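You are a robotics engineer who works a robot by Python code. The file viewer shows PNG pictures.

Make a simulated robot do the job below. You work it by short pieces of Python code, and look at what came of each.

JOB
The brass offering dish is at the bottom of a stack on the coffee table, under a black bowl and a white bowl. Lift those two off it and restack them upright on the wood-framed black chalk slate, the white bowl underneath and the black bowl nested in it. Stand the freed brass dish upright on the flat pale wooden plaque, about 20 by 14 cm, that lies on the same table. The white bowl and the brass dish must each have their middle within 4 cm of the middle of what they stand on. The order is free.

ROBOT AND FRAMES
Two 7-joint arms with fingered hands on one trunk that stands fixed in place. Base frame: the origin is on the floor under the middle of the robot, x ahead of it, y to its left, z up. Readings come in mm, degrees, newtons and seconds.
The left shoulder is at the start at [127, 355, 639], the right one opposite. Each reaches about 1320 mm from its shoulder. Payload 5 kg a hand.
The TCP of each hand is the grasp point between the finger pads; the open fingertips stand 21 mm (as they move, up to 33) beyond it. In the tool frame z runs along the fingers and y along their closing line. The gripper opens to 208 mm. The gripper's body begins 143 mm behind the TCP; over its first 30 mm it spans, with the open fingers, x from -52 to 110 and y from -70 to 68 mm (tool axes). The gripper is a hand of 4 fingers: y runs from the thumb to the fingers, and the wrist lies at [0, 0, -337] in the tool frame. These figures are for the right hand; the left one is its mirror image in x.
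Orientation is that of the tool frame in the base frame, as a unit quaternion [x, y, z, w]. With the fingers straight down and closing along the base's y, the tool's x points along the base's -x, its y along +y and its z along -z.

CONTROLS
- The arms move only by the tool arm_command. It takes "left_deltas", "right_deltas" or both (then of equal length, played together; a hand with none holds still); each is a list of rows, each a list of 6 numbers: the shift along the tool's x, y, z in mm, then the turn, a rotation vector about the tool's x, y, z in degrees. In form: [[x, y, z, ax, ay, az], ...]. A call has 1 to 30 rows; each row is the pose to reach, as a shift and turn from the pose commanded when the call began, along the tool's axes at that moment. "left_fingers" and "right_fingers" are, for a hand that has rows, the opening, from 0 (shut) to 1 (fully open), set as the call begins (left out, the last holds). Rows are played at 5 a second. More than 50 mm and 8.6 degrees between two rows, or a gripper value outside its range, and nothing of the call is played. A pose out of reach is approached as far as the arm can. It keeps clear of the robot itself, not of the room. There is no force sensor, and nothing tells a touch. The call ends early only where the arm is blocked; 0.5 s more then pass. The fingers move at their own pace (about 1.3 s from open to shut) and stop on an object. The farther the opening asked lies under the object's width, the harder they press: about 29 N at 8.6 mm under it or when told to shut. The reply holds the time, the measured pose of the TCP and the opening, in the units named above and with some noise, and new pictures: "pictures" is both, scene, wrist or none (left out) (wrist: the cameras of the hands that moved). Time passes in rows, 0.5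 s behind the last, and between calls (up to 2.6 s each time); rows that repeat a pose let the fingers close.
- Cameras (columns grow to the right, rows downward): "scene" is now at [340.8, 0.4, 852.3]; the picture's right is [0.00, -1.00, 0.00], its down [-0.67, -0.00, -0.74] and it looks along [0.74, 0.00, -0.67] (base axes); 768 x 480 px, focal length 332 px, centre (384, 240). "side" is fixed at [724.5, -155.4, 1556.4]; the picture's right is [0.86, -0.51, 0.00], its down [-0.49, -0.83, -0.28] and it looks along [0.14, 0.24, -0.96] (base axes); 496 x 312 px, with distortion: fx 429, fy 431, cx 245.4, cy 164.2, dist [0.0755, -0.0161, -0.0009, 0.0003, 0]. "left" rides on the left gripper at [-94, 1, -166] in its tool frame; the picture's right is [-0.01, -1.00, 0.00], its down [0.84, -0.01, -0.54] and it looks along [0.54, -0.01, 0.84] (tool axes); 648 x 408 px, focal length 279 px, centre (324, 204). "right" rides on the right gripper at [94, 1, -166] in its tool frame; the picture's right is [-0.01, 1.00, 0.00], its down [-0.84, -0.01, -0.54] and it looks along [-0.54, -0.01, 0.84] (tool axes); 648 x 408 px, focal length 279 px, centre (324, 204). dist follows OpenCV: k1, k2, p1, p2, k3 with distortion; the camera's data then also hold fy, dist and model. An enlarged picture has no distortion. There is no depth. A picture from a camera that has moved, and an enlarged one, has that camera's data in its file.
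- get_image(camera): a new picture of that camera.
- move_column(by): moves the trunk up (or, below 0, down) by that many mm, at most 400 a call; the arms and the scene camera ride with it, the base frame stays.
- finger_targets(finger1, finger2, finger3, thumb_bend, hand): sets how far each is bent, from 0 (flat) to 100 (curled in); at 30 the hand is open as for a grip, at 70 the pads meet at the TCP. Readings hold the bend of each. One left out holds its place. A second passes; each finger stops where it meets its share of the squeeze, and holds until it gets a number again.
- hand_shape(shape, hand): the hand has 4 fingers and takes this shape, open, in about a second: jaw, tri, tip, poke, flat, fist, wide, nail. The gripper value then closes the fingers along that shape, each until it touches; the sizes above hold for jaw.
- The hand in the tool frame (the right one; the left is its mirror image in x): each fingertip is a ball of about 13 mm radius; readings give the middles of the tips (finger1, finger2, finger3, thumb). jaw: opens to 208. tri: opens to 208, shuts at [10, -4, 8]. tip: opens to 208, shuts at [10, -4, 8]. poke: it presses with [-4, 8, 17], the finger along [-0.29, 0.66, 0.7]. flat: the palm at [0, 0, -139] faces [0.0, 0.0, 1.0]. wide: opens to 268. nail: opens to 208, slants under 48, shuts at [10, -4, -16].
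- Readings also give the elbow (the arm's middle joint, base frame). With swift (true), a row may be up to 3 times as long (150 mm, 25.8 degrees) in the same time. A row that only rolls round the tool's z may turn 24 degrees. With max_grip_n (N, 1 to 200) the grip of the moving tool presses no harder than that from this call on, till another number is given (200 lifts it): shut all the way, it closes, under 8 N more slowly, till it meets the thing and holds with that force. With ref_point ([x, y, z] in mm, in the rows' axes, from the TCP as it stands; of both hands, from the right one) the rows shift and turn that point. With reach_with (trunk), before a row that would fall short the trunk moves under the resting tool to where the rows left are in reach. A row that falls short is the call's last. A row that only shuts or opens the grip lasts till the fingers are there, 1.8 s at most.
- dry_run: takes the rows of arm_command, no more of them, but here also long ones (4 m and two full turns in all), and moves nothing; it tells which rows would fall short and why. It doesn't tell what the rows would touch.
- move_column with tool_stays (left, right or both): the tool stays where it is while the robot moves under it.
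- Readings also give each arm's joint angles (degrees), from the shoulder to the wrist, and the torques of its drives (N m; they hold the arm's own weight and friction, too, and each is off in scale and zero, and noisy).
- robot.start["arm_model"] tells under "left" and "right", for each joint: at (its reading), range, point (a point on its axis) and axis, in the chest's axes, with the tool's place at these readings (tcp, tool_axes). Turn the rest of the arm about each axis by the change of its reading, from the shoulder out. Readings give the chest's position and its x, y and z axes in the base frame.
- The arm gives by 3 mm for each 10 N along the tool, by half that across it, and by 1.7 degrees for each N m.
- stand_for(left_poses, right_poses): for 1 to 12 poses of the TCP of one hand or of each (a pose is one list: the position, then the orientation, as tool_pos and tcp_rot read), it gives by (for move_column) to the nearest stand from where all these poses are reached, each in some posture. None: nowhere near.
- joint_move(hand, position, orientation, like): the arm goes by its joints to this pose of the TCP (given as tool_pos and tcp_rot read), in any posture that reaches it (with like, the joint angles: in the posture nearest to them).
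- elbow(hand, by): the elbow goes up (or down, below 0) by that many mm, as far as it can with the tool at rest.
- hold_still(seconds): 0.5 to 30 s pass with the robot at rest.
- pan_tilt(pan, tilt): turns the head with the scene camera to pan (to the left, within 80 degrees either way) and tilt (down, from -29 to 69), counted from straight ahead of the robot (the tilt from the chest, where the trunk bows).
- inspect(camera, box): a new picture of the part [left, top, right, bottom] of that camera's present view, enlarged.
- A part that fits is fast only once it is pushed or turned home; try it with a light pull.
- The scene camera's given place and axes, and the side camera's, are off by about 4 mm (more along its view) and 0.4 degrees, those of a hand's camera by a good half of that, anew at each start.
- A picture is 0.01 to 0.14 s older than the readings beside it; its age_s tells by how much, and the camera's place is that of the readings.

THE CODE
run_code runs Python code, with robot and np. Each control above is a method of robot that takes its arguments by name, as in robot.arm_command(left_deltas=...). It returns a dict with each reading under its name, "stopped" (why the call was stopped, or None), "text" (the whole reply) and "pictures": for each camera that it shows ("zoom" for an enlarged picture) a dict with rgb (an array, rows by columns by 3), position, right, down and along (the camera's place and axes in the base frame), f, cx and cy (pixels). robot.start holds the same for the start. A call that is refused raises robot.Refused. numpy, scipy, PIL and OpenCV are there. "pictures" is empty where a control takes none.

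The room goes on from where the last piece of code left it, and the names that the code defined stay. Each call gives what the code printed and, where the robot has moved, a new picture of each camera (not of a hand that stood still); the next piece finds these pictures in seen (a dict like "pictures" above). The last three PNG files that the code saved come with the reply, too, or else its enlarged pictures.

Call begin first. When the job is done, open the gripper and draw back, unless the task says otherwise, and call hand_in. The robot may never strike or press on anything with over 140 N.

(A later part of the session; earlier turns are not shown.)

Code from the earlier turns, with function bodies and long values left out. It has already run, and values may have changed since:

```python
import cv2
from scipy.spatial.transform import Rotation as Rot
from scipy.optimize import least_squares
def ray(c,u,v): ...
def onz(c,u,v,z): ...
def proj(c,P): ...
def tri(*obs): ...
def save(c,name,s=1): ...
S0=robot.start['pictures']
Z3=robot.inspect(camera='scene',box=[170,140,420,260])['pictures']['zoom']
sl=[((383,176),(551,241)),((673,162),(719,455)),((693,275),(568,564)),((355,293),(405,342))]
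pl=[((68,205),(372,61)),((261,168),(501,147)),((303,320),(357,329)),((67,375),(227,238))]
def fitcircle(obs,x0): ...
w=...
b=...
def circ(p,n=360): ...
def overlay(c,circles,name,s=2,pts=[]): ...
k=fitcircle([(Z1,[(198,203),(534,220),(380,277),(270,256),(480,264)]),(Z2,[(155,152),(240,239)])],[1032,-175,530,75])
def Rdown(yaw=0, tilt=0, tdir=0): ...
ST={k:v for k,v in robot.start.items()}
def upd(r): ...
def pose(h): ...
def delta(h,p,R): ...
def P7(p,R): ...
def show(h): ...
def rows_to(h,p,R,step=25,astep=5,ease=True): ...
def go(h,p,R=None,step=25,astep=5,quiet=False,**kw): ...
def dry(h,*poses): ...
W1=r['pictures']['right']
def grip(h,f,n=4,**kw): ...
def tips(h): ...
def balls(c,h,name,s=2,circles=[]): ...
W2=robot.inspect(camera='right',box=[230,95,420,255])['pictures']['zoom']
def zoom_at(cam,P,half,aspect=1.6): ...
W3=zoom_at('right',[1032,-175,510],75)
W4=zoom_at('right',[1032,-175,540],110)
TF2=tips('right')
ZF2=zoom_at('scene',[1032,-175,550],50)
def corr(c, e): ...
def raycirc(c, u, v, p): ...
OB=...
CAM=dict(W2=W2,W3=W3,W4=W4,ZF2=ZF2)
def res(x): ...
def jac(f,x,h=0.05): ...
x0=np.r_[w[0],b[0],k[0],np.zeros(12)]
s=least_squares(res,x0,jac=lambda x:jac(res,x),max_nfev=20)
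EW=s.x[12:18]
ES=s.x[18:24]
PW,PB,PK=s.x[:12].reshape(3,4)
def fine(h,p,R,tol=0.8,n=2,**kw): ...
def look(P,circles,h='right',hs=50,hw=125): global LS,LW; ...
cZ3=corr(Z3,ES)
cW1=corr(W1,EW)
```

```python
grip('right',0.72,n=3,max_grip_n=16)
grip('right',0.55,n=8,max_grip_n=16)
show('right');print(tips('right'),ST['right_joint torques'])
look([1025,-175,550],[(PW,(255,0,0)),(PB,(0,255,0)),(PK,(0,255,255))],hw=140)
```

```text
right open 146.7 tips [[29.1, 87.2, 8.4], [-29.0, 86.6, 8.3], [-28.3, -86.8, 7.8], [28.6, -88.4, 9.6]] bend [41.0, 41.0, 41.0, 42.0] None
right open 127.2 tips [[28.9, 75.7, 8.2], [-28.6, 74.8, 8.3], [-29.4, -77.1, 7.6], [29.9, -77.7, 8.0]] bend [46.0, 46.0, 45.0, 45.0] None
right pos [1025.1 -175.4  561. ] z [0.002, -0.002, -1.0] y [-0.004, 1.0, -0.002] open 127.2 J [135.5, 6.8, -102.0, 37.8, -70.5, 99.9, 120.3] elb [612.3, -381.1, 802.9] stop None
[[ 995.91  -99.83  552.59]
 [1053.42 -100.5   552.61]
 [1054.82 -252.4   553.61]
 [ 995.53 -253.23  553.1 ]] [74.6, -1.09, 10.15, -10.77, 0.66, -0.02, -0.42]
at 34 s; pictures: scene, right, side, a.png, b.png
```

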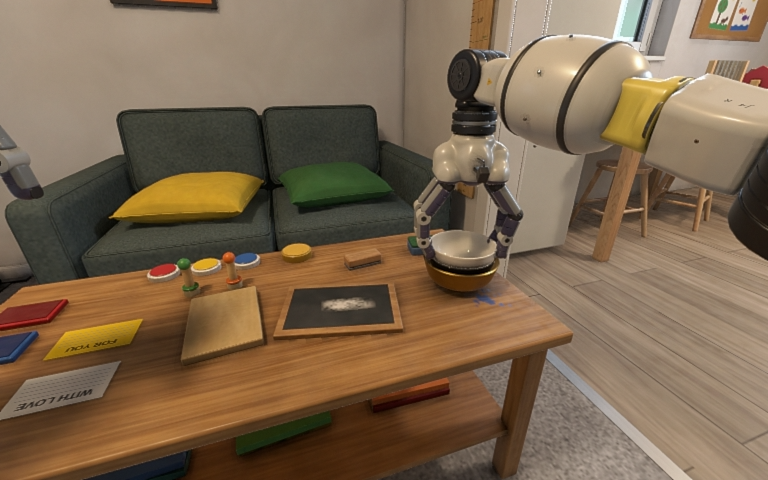

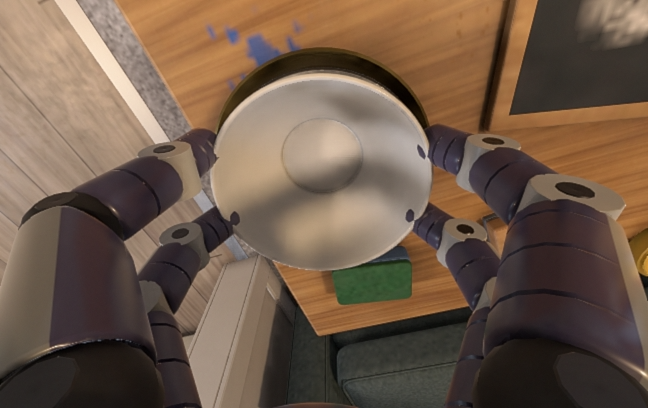

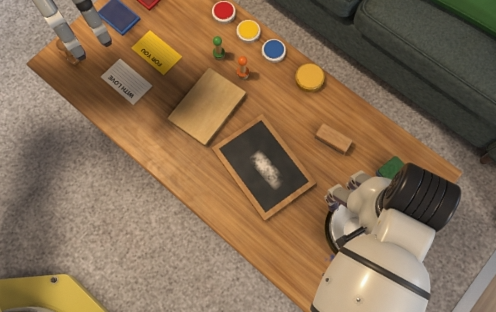

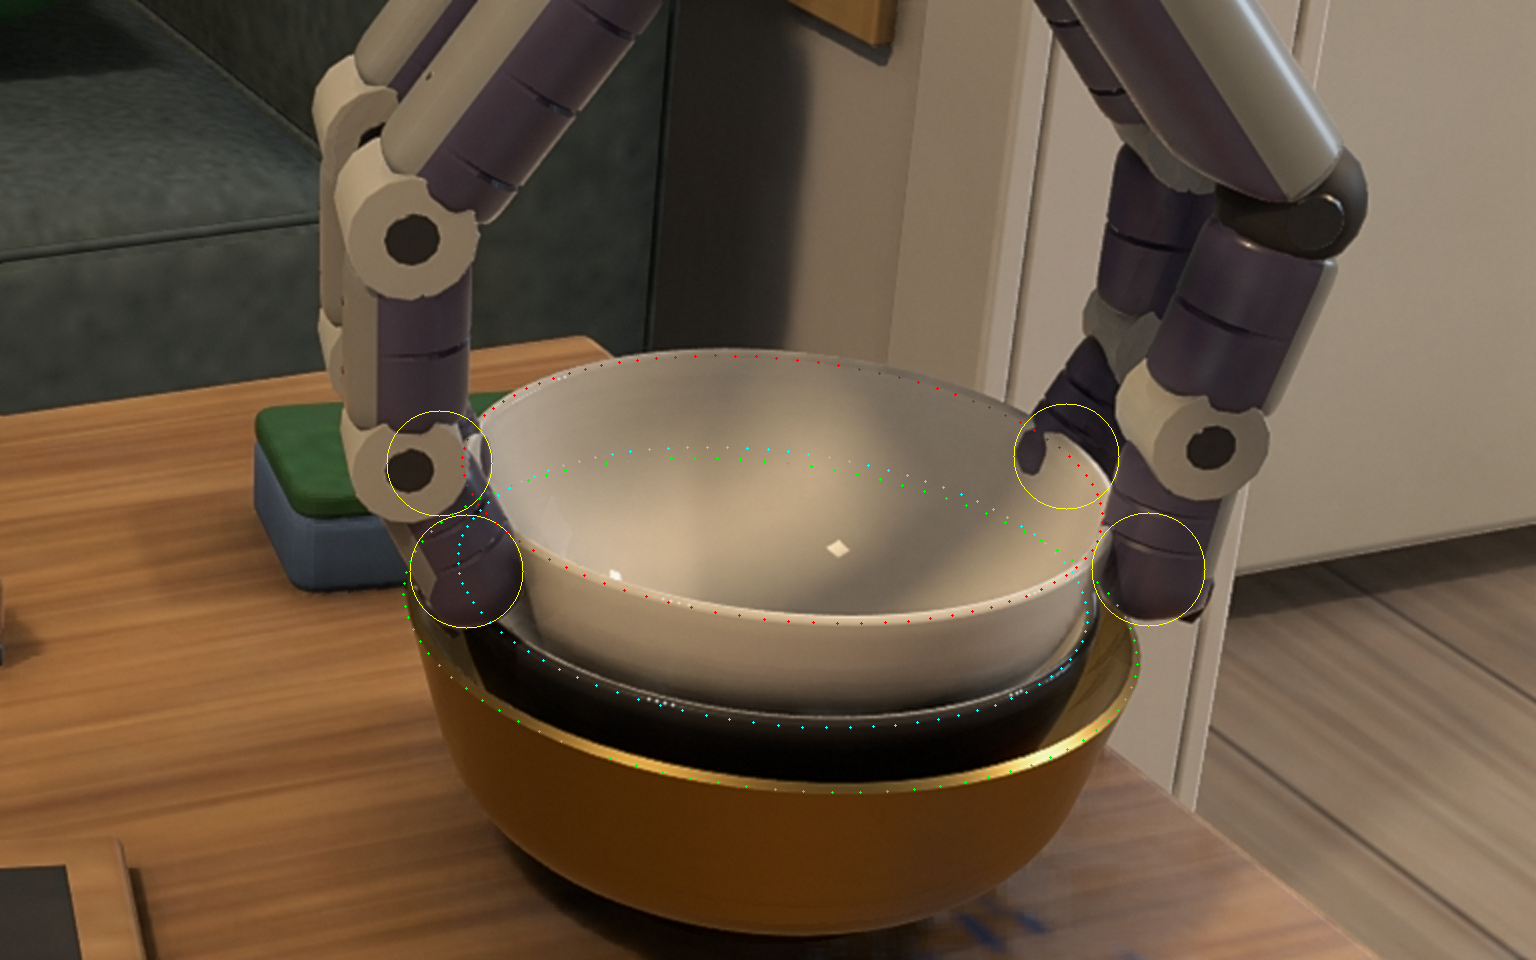

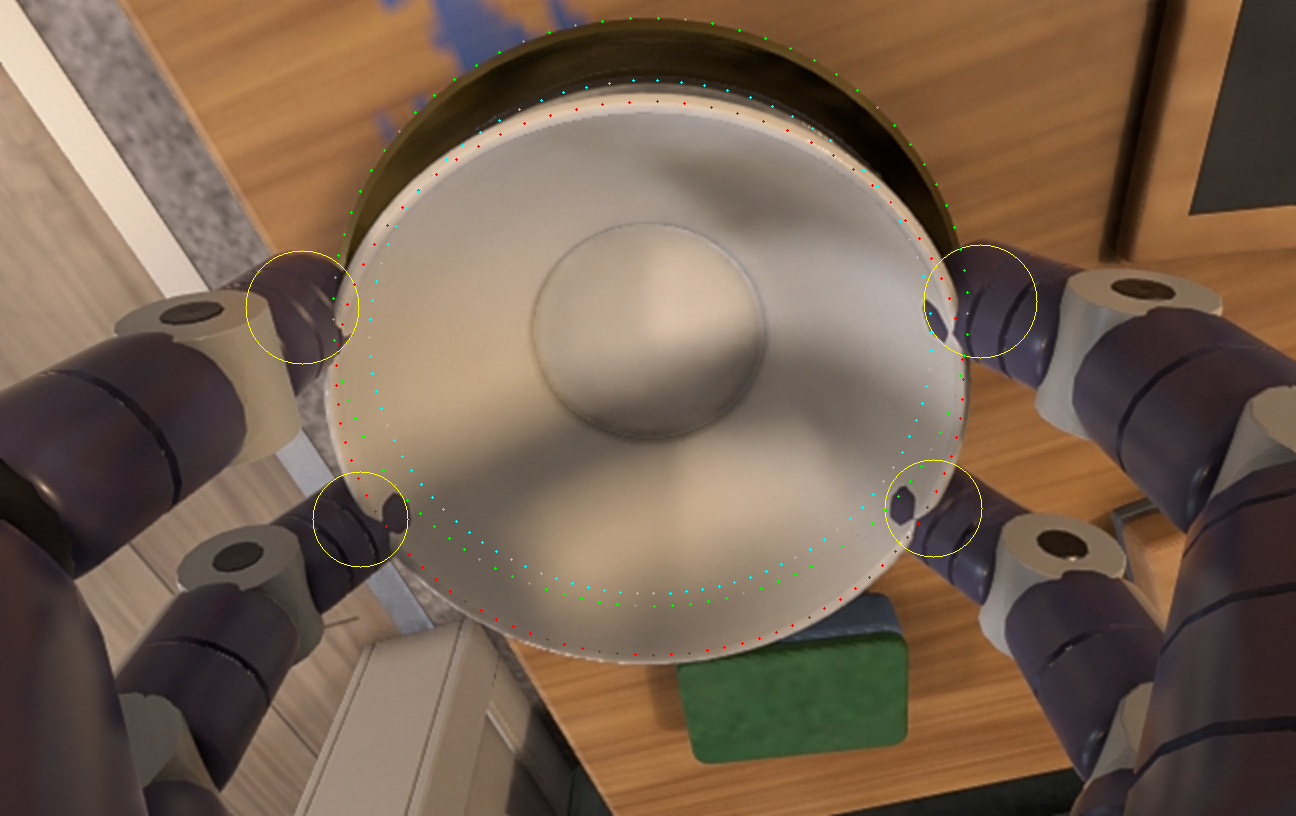

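```python
GW=pose('right')
go('right',[1025,-175.4,586],Rdown(),step=4)
print(tips('right'),ST['right_joint torques'])
def held(P0,G):
    p,R=pose('right');q=np.array(P0,float).copy();q[:3]+=p-G[0];return q
look([1025,-175,550],[(held(PW,GW),(255,0,0)),(PB,(0,255,0)),(PK,(0,255,255))],hw=140,hs=55)
```

```text
right pos [1024.5 -175.1  585.7] z [-0.006, -0.0, -1.0] y [-0.008, 1.0, 0.0] open 127.2 J [136.3, 4.8, -101.6, 33.2, -70.3, 102.4, 118.0] elb [607.2, -362.5, 812.5] stop None
[[ 994.95  -99.63  577.68]
 [1052.45 -100.07  577.23]
 [1054.47 -251.96  577.92]
 [ 995.18 -253.04  577.88]] [77.47, 2.93, 8.76, -10.45, 0.6, -0.03, -0.33]
at 36 s; pictures: scene, right, side, a.png, b.png
```

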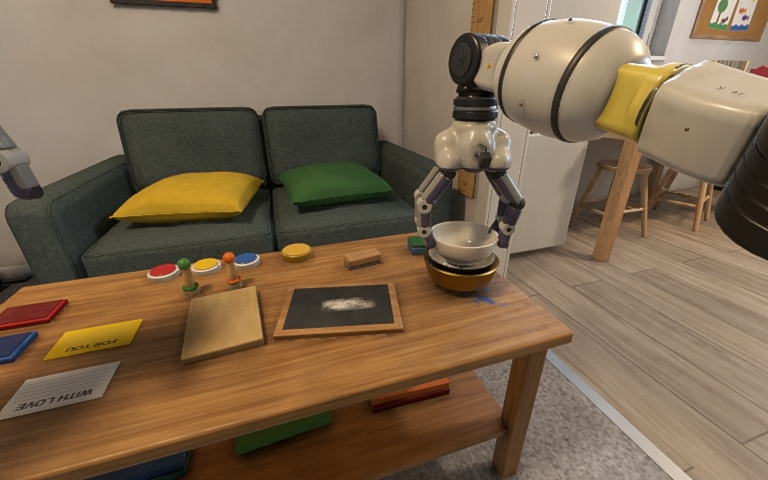

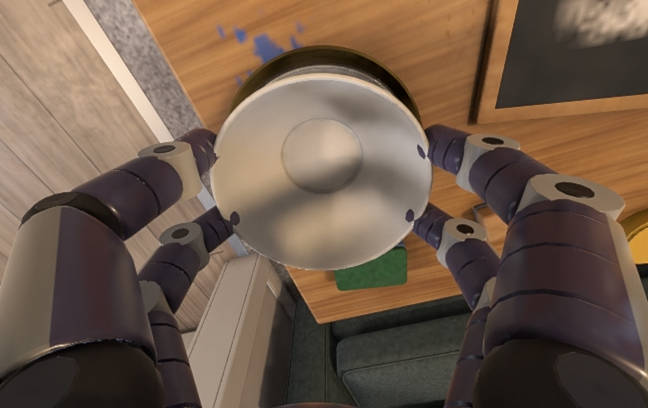

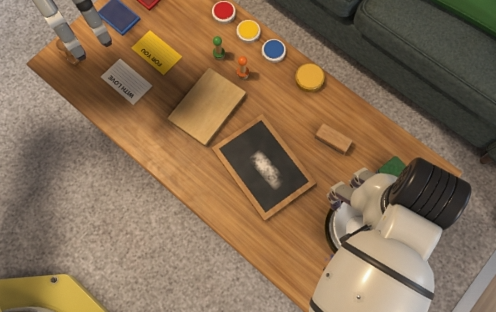

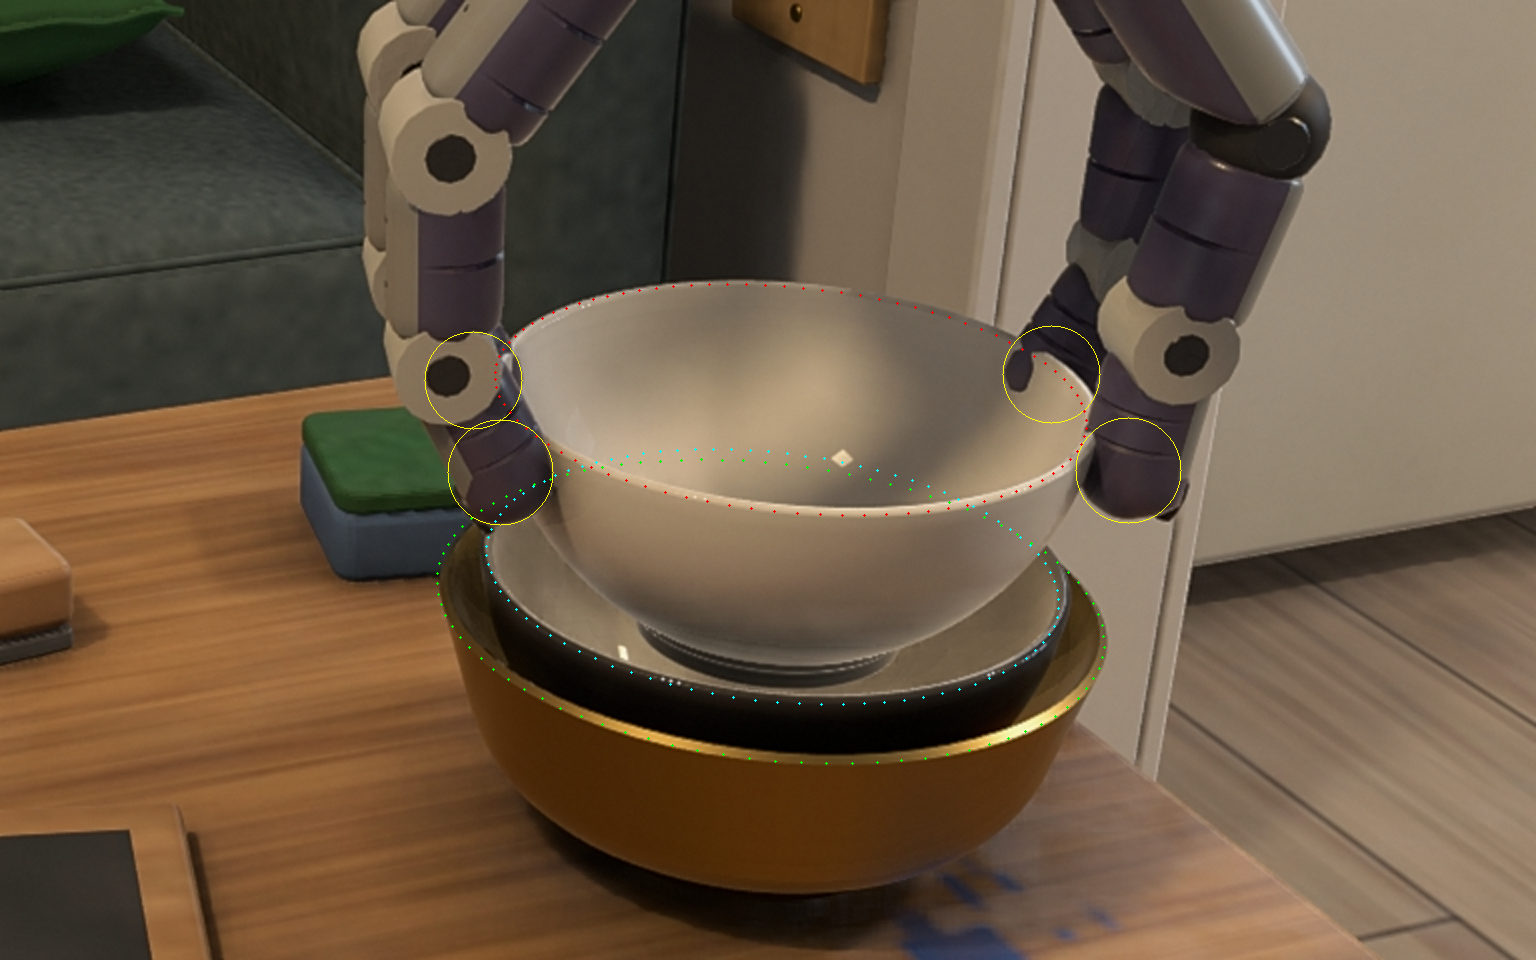

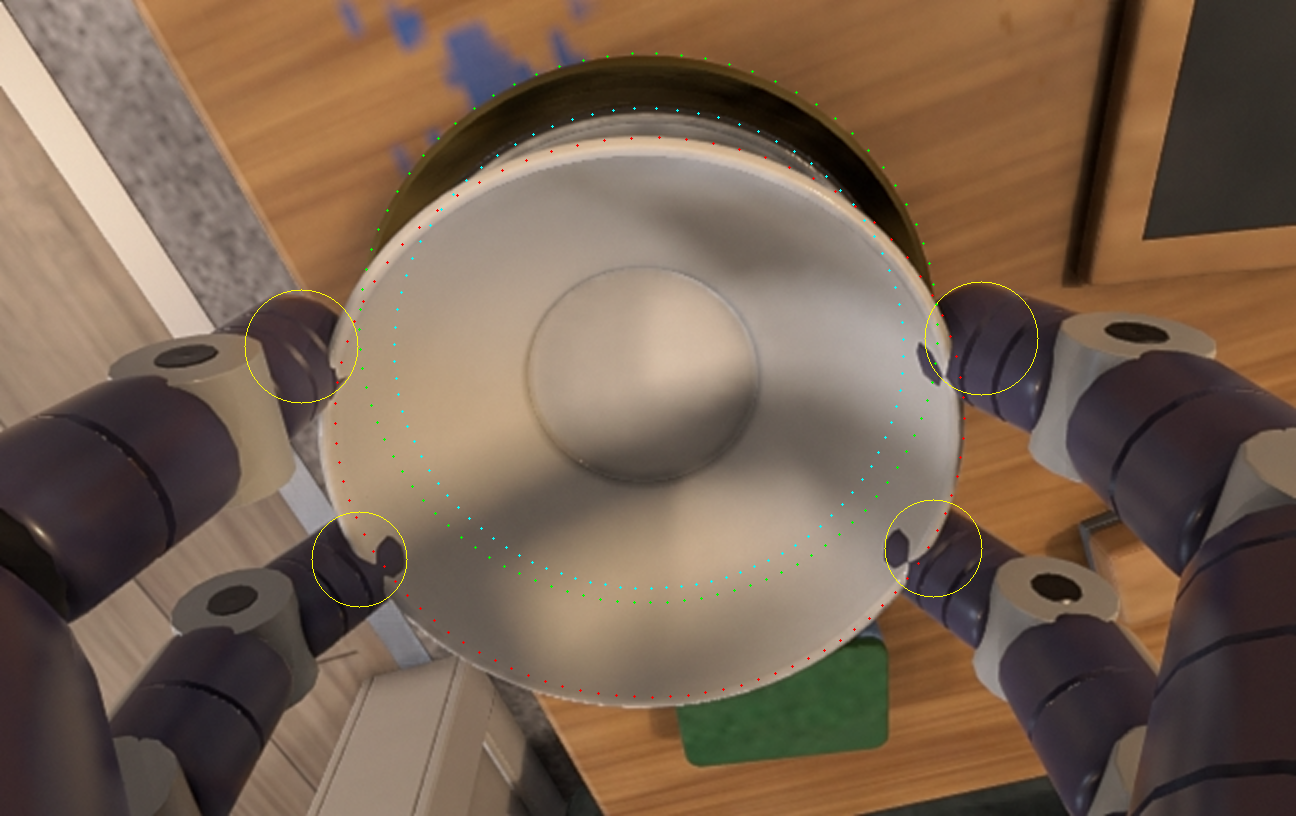

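```python
go('right',[1024,-175.4,622],Rdown(),step=8)
look([1025,-175,570],[(held(PW,GW),(255,0,0)),(PB,(0,255,0)),(PK,(0,255,255))],hw=140,hs=55)
```

```text
right pos [1022.8 -176.1  620.2] z [0.002, -0.0, -1.0] y [0.002, 1.0, 0.0] open 127.2 J [137.9, 2.6, -101.3, 28.3, -70.4, 104.8, 116.2] elb [600.1, -340.9, 824.8] stop None
at 38 s; pictures: scene, right, side, a.png, b.png
```

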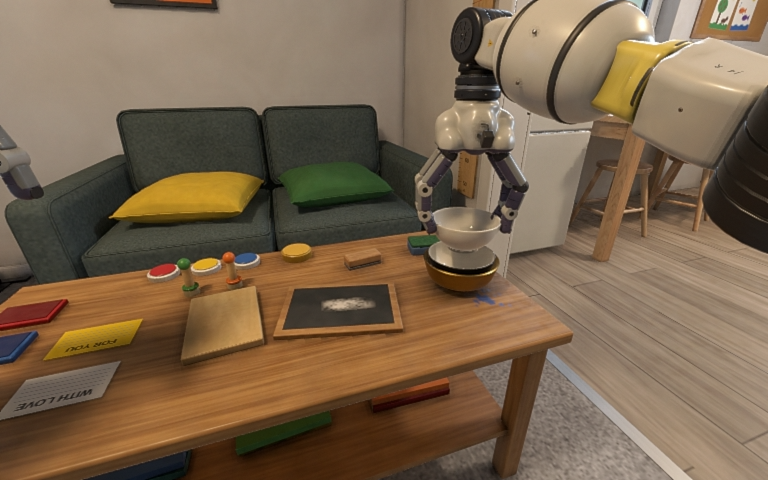

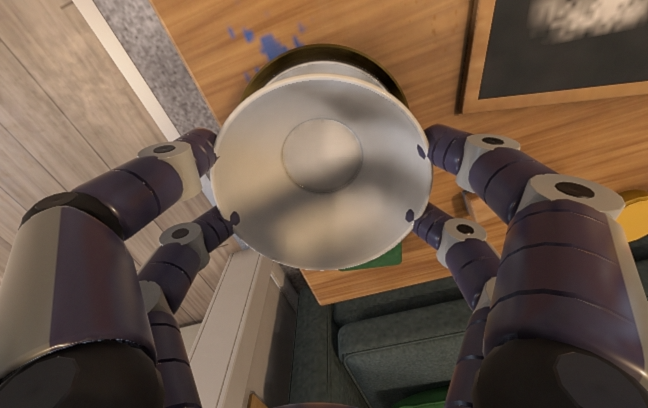

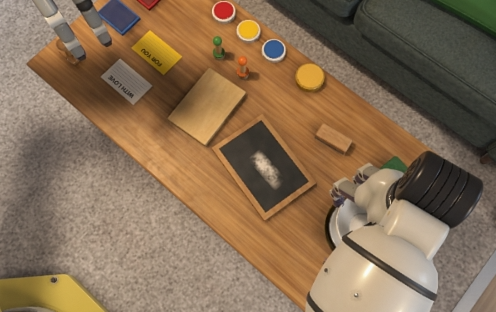

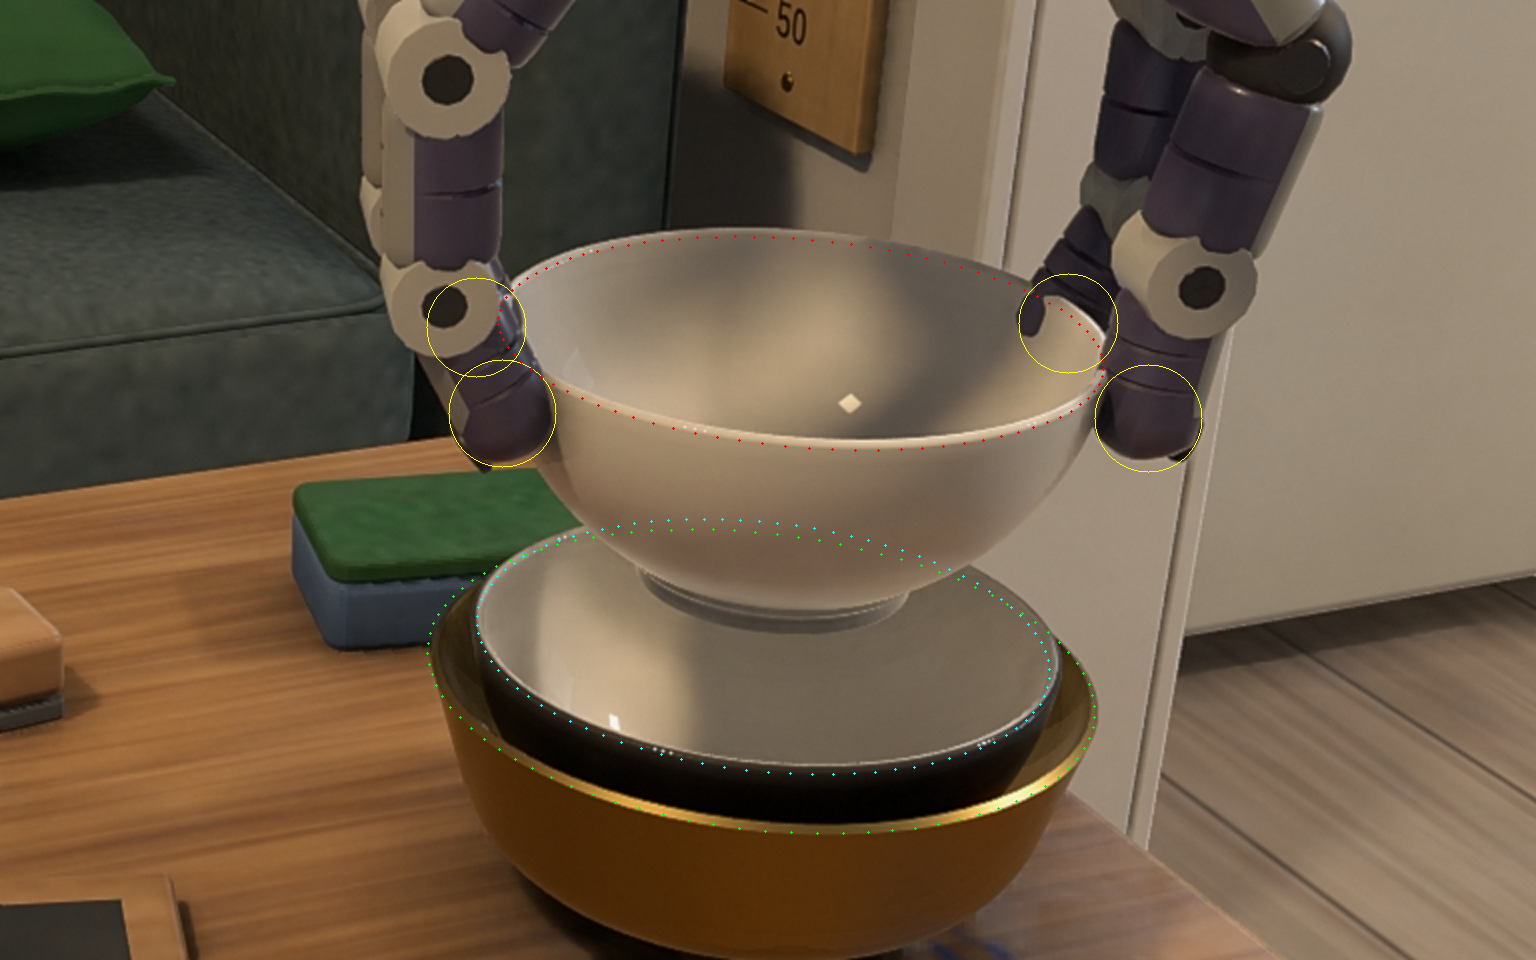

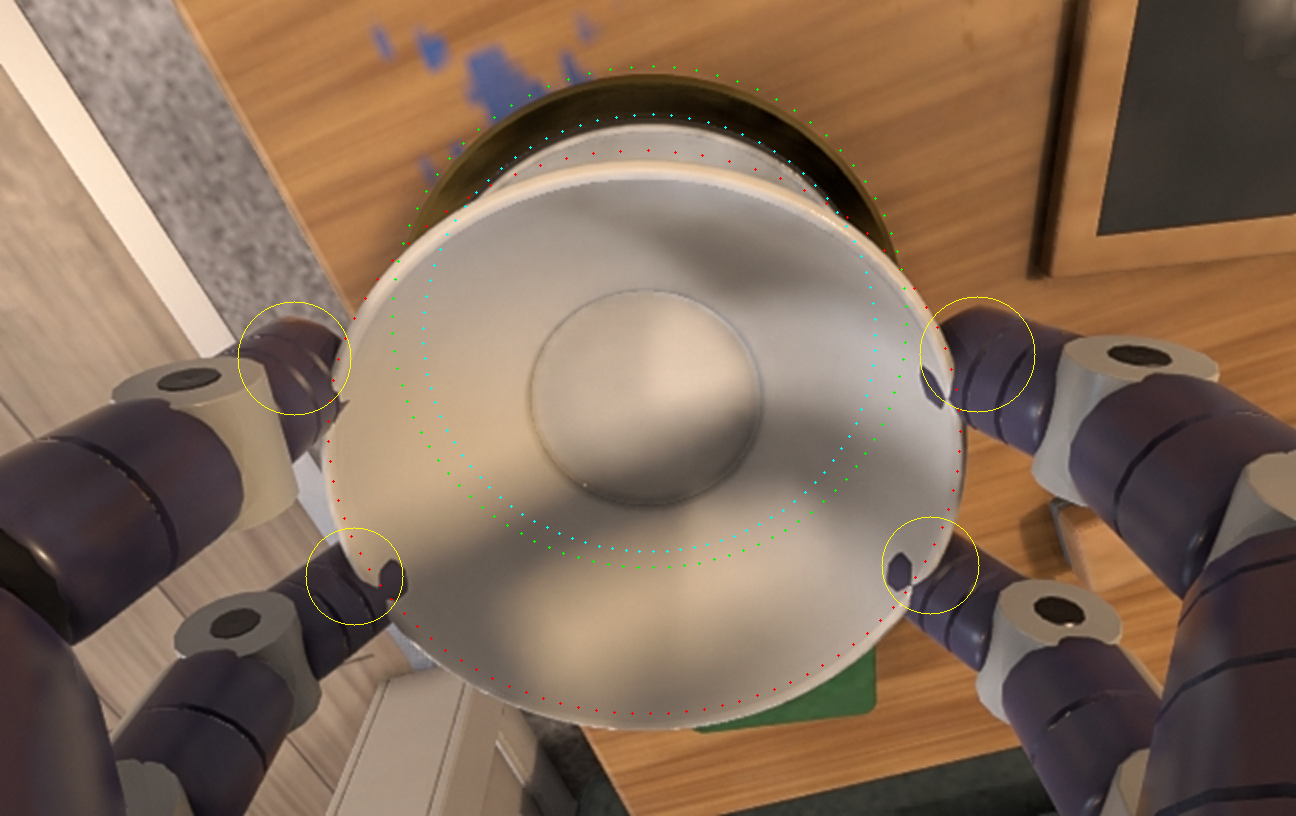

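```python
upd(robot.hold_still(seconds=0.5));show('right')
ctr=held(PW,GW);print(ctr)
f=lambda x:[raycirc(LS,u/2,v/2,np.r_[ctr[:2],x]) for u,v in[(644,580),(905,603),(790,633),(700,619),(870,624)]]
s=least_squares(f,[555,33],jac=lambda x:jac(lambda y:np.array(f(y)),x));print('foot',s.x,s.fun,'below tcp',pose('right')[0][2]-s.x[0])
FOOT=pose('right')[0][2]-s.x[0]
if s.x[0]>548:
    go('right',[965,-30,618],Rdown(),step=15)
    go('right',[921,89,570],Rdown(),step=15)
    upd(robot.hold_still(seconds=0.5))
    look([921,89,520],[(held(PW,GW),(255,0,0)),(np.r_[921,89,470.5,s.x[1]],(0,255,0))],hw=190,hs=60)
```

```text
right pos [1022.9 -176.3  620.4] z [0.002, -0.0, -1.0] y [0.002, 1.0, 0.0] open 127.2 J [137.9, 2.6, -101.3, 28.3, -70.4, 104.8, 116.2] elb [600.1, -340.9, 824.8] stop None
[1022.51 -175.81  621.56   72.4 ]
foot [555.89  34.1 ] [-0.76  0.5  -0.12  0.31  0.1 ] below tcp 64.50891046517279
right pos [967.1 -29.6 619.4] z [0.002, -0.002, -1.0] y [0.002, 1.0, -0.002] open 127.2 J [138.7, -3.2, -98.8, 35.5, -68.3, 103.2, 129.6] elb [595.0, -289.5, 836.4] stop None
right pos [920.5  90.3 568.8] z [0.002, 0.002, -1.0] y [0.006, 1.0, 0.002] open 127.2 J [136.4, -9.4, -98.9, 39.3, -67.0, 98.5, 139.1] elb [591.6, -236.7, 820.3] stop None
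at 46 s; pictures: scene, right, side, a.png, b.png
```

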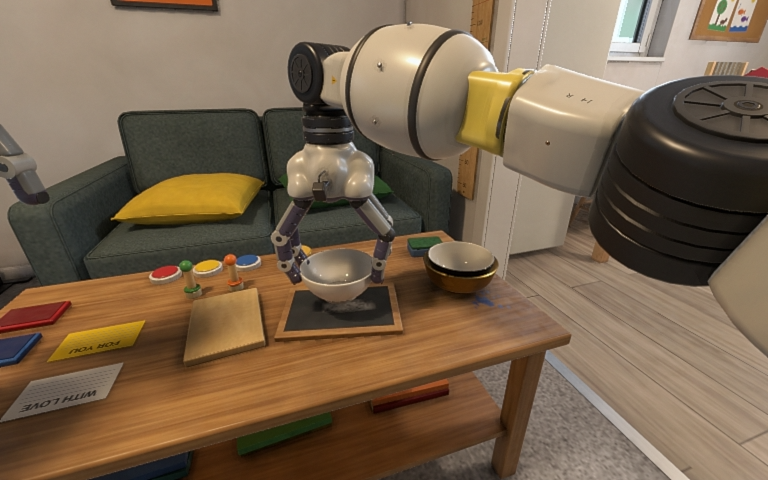

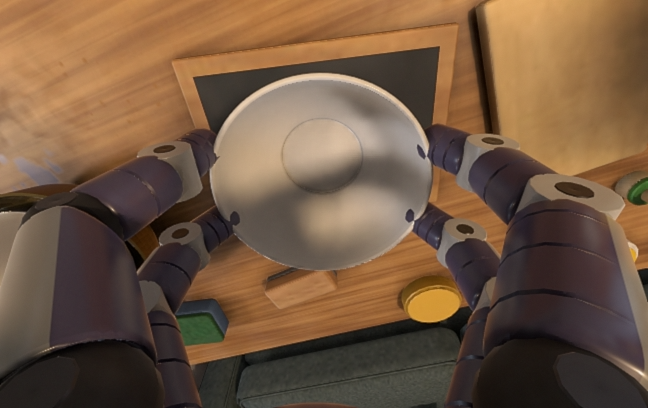

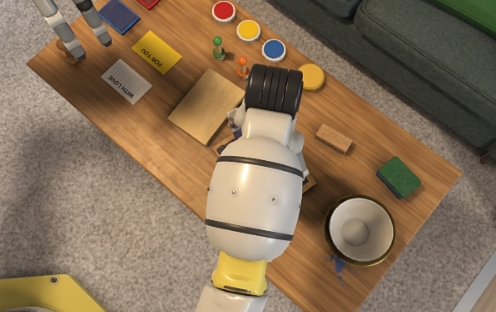

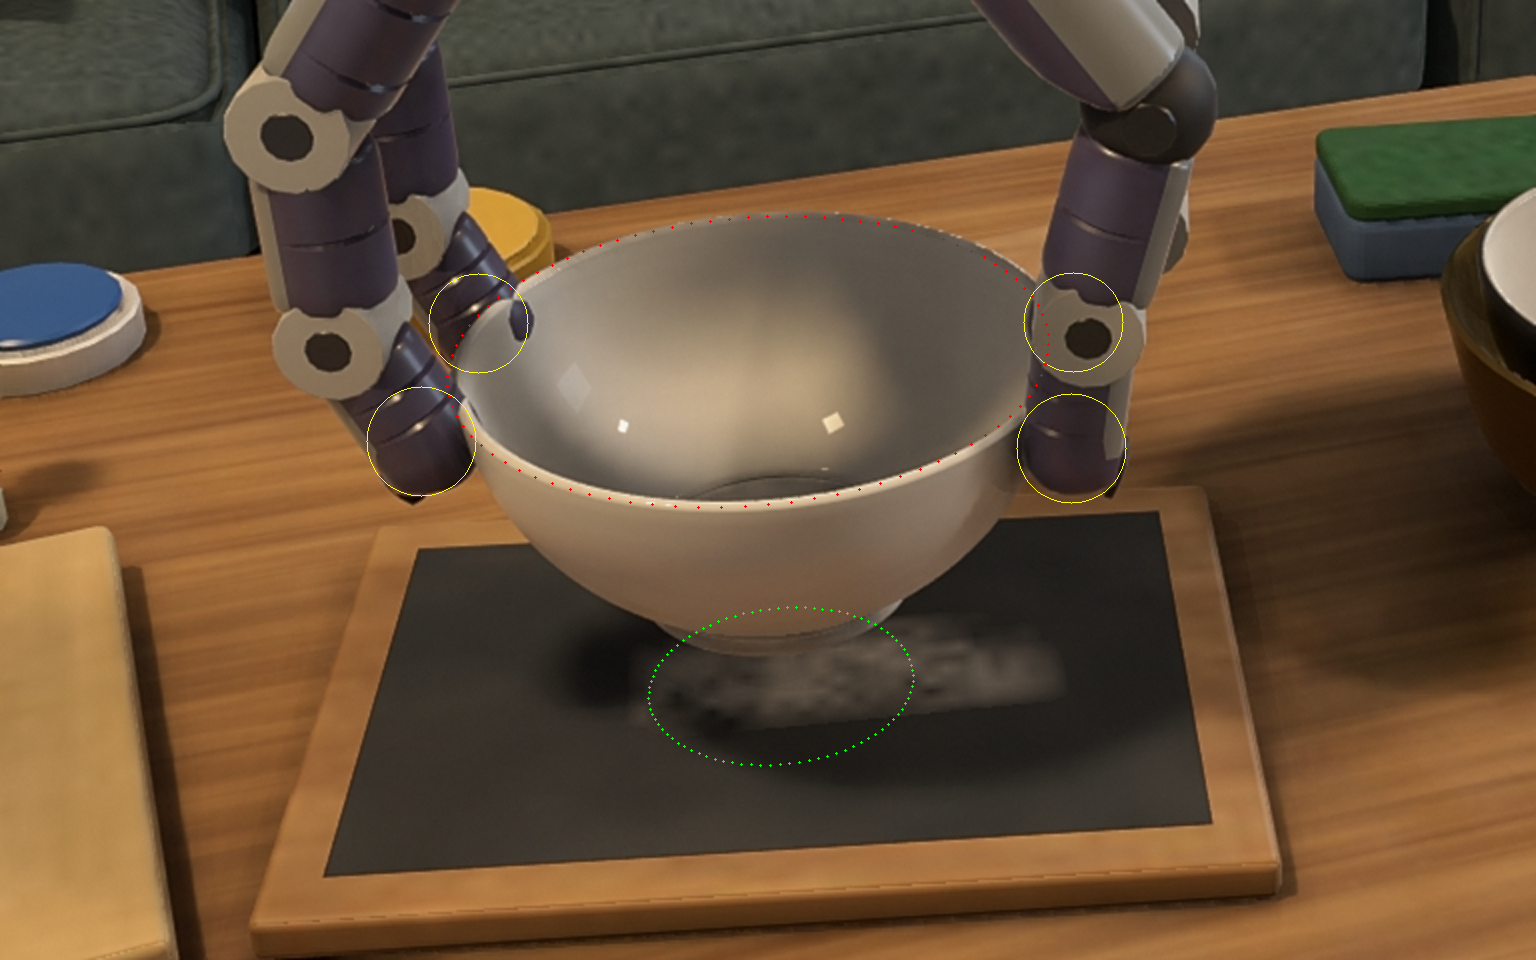

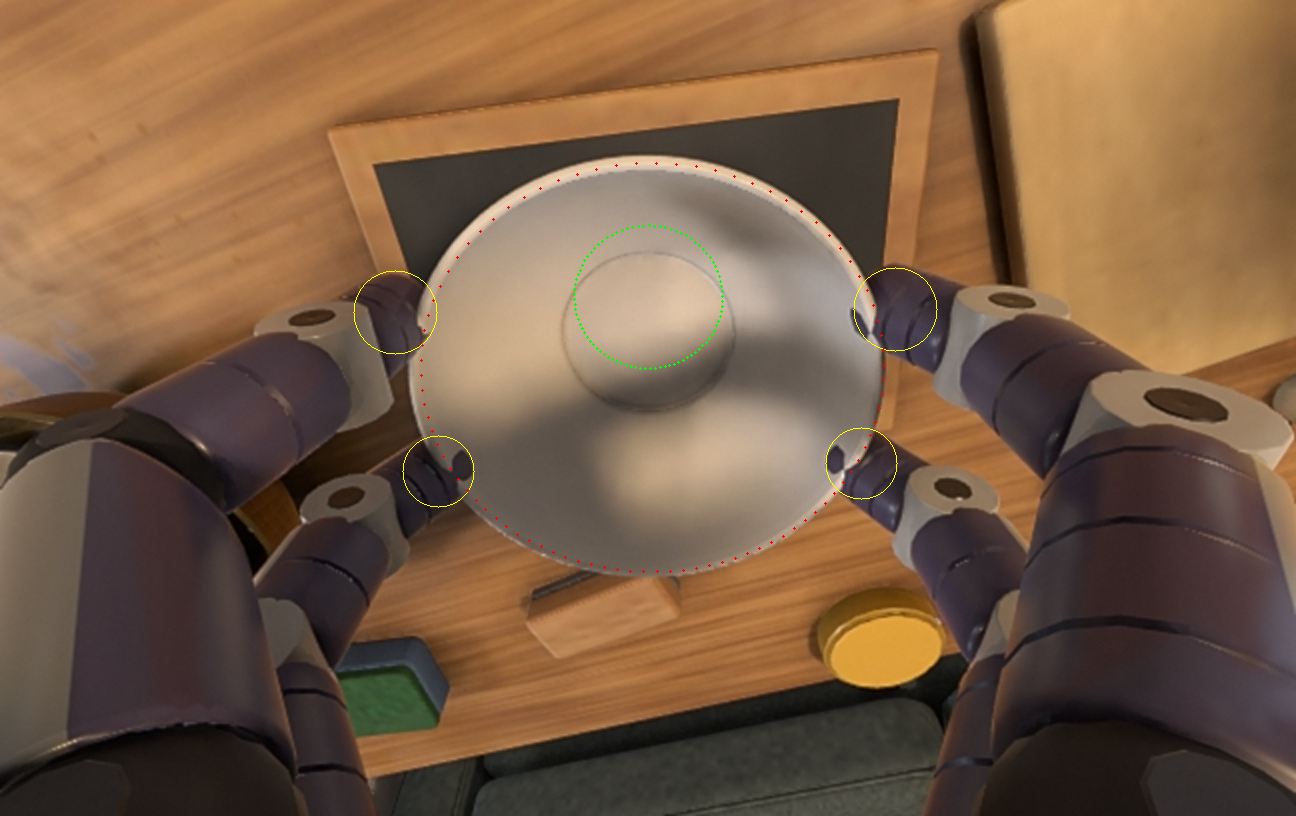

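```python
print(tri((LS,325/2,877/2),(LW,899/2,99/2)),tri((LS,1212/2,824/2),(LW,373/2,165/2)))
def gray(c): return cv2.cvtColor(c['rgb'],cv2.COLOR_RGB2GRAY).astype(np.float32)
def shift(a,b_,box):
    l,t,r_,bt=box
    win=cv2.createHanningWindow((r_-l,bt-t),cv2.CV_32F)
    return np.round(cv2.phaseCorrelate(gray(a)[t:bt,l:r_].copy(),gray(b_)[t:bt,l:r_].copy(),win)[0],2)
def down_step(h,dz):
    return upd(robot.arm_command(**{h+'_deltas':[[0,0,dz/2,0,0,0],[0,0,dz,0,0,0],[0,0,dz,0,0,0]]}))
go('right',[921,89.5,543],Rdown(),step=6)
BOX=[288,245,384,305]
z0=robot.inspect(camera='scene',box=BOX)['pictures']['zoom'];prev=z0
for i in range(4):
    down_step('right',2)
    z1=robot.inspect(camera='scene',box=BOX)['pictures']['zoom']
    print(ST['right_tool_pos'],ST['right_joint torques'][:4],shift(prev,z1,[250,200,520,330]),z1['f']/680);prev=z1
save(z0,'a.png');save(z1,'b.png')
```

```text
(array([841.35, 186.12, 474.18]), [0.7, 0.7]) (array([859.74, -20.82, 473.94]), [0.3, 0.3])
right pos [921.2  89.4 544. ] z [0.004, -0.004, -1.0] y [-0.004, 1.0, -0.004] open 127.2 J [135.2, -8.7, -99.5, 41.4, -67.7, 97.1, 139.5] elb [593.2, -241.4, 810.3] stop None
[921.1, 89.0, 542.8] [71.94, 9.71, 12.42, -9.69] [0.13 7.51] 3.9064705882352944
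[922.1, 89.5, 539.1] [71.41, 7.69, 11.43, -13.64] [0.04 8.35] 3.9064705882352944
[922.7, 89.2, 540.2] [70.79, 6.3, 10.42, -13.44] [-1.4   0.22] 3.9064705882352944
[922.7, 89.4, 540.0] [66.96, 6.09, 10.26, -10.19] [-1.37  0.42] 3.9064705882352944
at 50 s; pictures: scene, right, side, a.png, b.png
```

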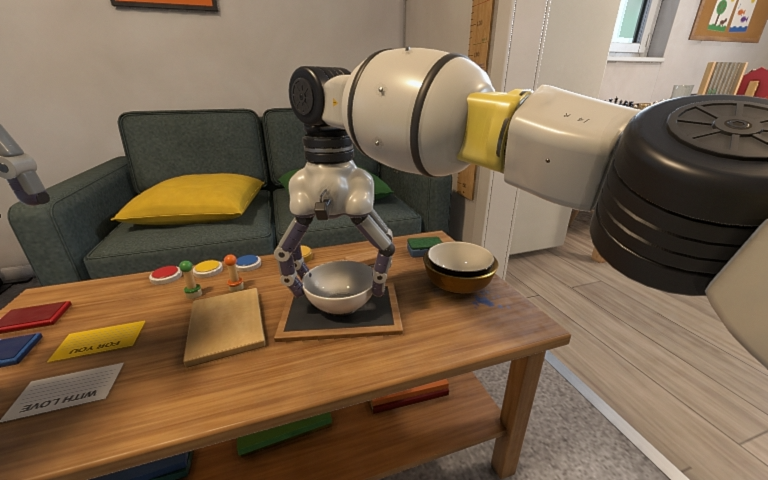

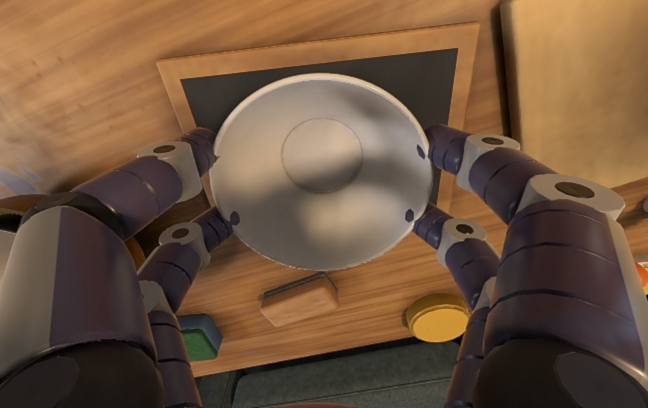

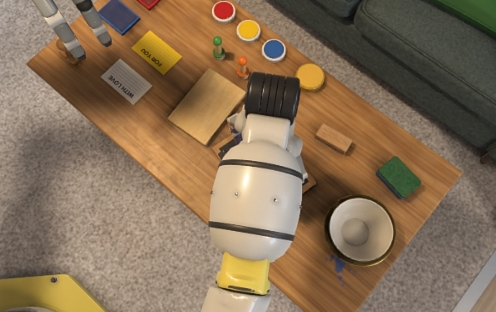

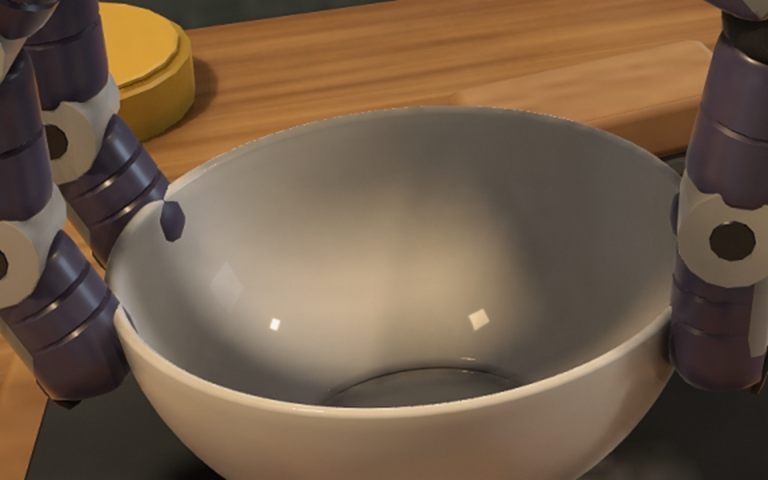

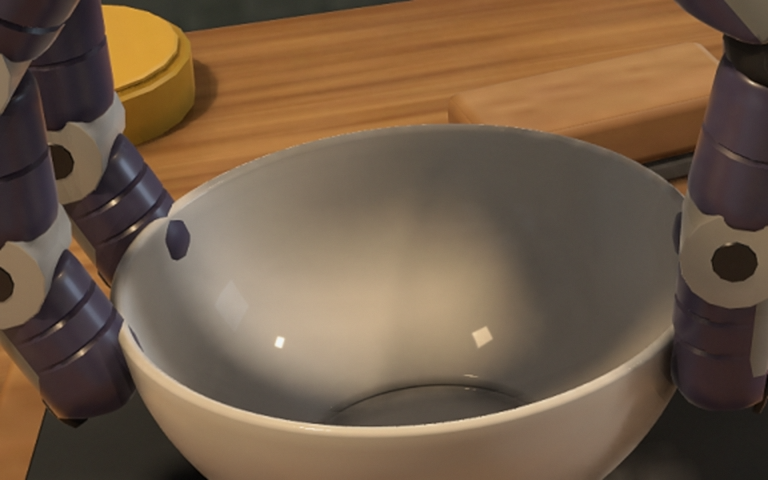

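```python
down_step('right',-3);show('right')
grip('right',0.68,n=4)
grip('right',0.85,n=4)
go('right',[915,85,600],Rdown(),step=12)
upd(robot.hold_still(seconds=0.5))
PW2=np.r_[921.5,89,541.5,72.4]
look([921,89,520],[(PW2,(255,0,0))],hw=150,hs=60)
```

```text
right pos [922.4  89.6 538.7] z [0.004, -0.004, -1.0] y [-0.004, 1.0, -0.004] open 127.1 J [134.9, -8.5, -99.6, 41.9, -67.8, 96.7, 139.7] elb [592.4, -241.8, 804.9] stop None
right open 142.9 tips [[29.0, 84.2, 9.7], [-29.2, 83.0, 8.9], [-29.4, -83.7, 8.9], [29.7, -83.7, 8.9]] bend [43.0, 43.0, 43.0, 43.0] None
right open 177.2 tips [[29.9, 101.3, 8.9], [-29.8, 100.9, 8.5], [-29.0, -99.6, 9.3], [30.4, -101.9, 8.7]] bend [36.0, 36.0, 36.0, 36.0] None
right pos [913.9  84.6 599.3] z [-0.008, -0.002, -1.0] y [0.004, 1.0, -0.002] open 177.2 J [138.0, -9.7, -98.0, 37.5, -66.5, 101.2, 138.1] elb [584.5, -233.4, 832.7] stop None
at 56 s; pictures: scene, right, side, a.png, b.png
```

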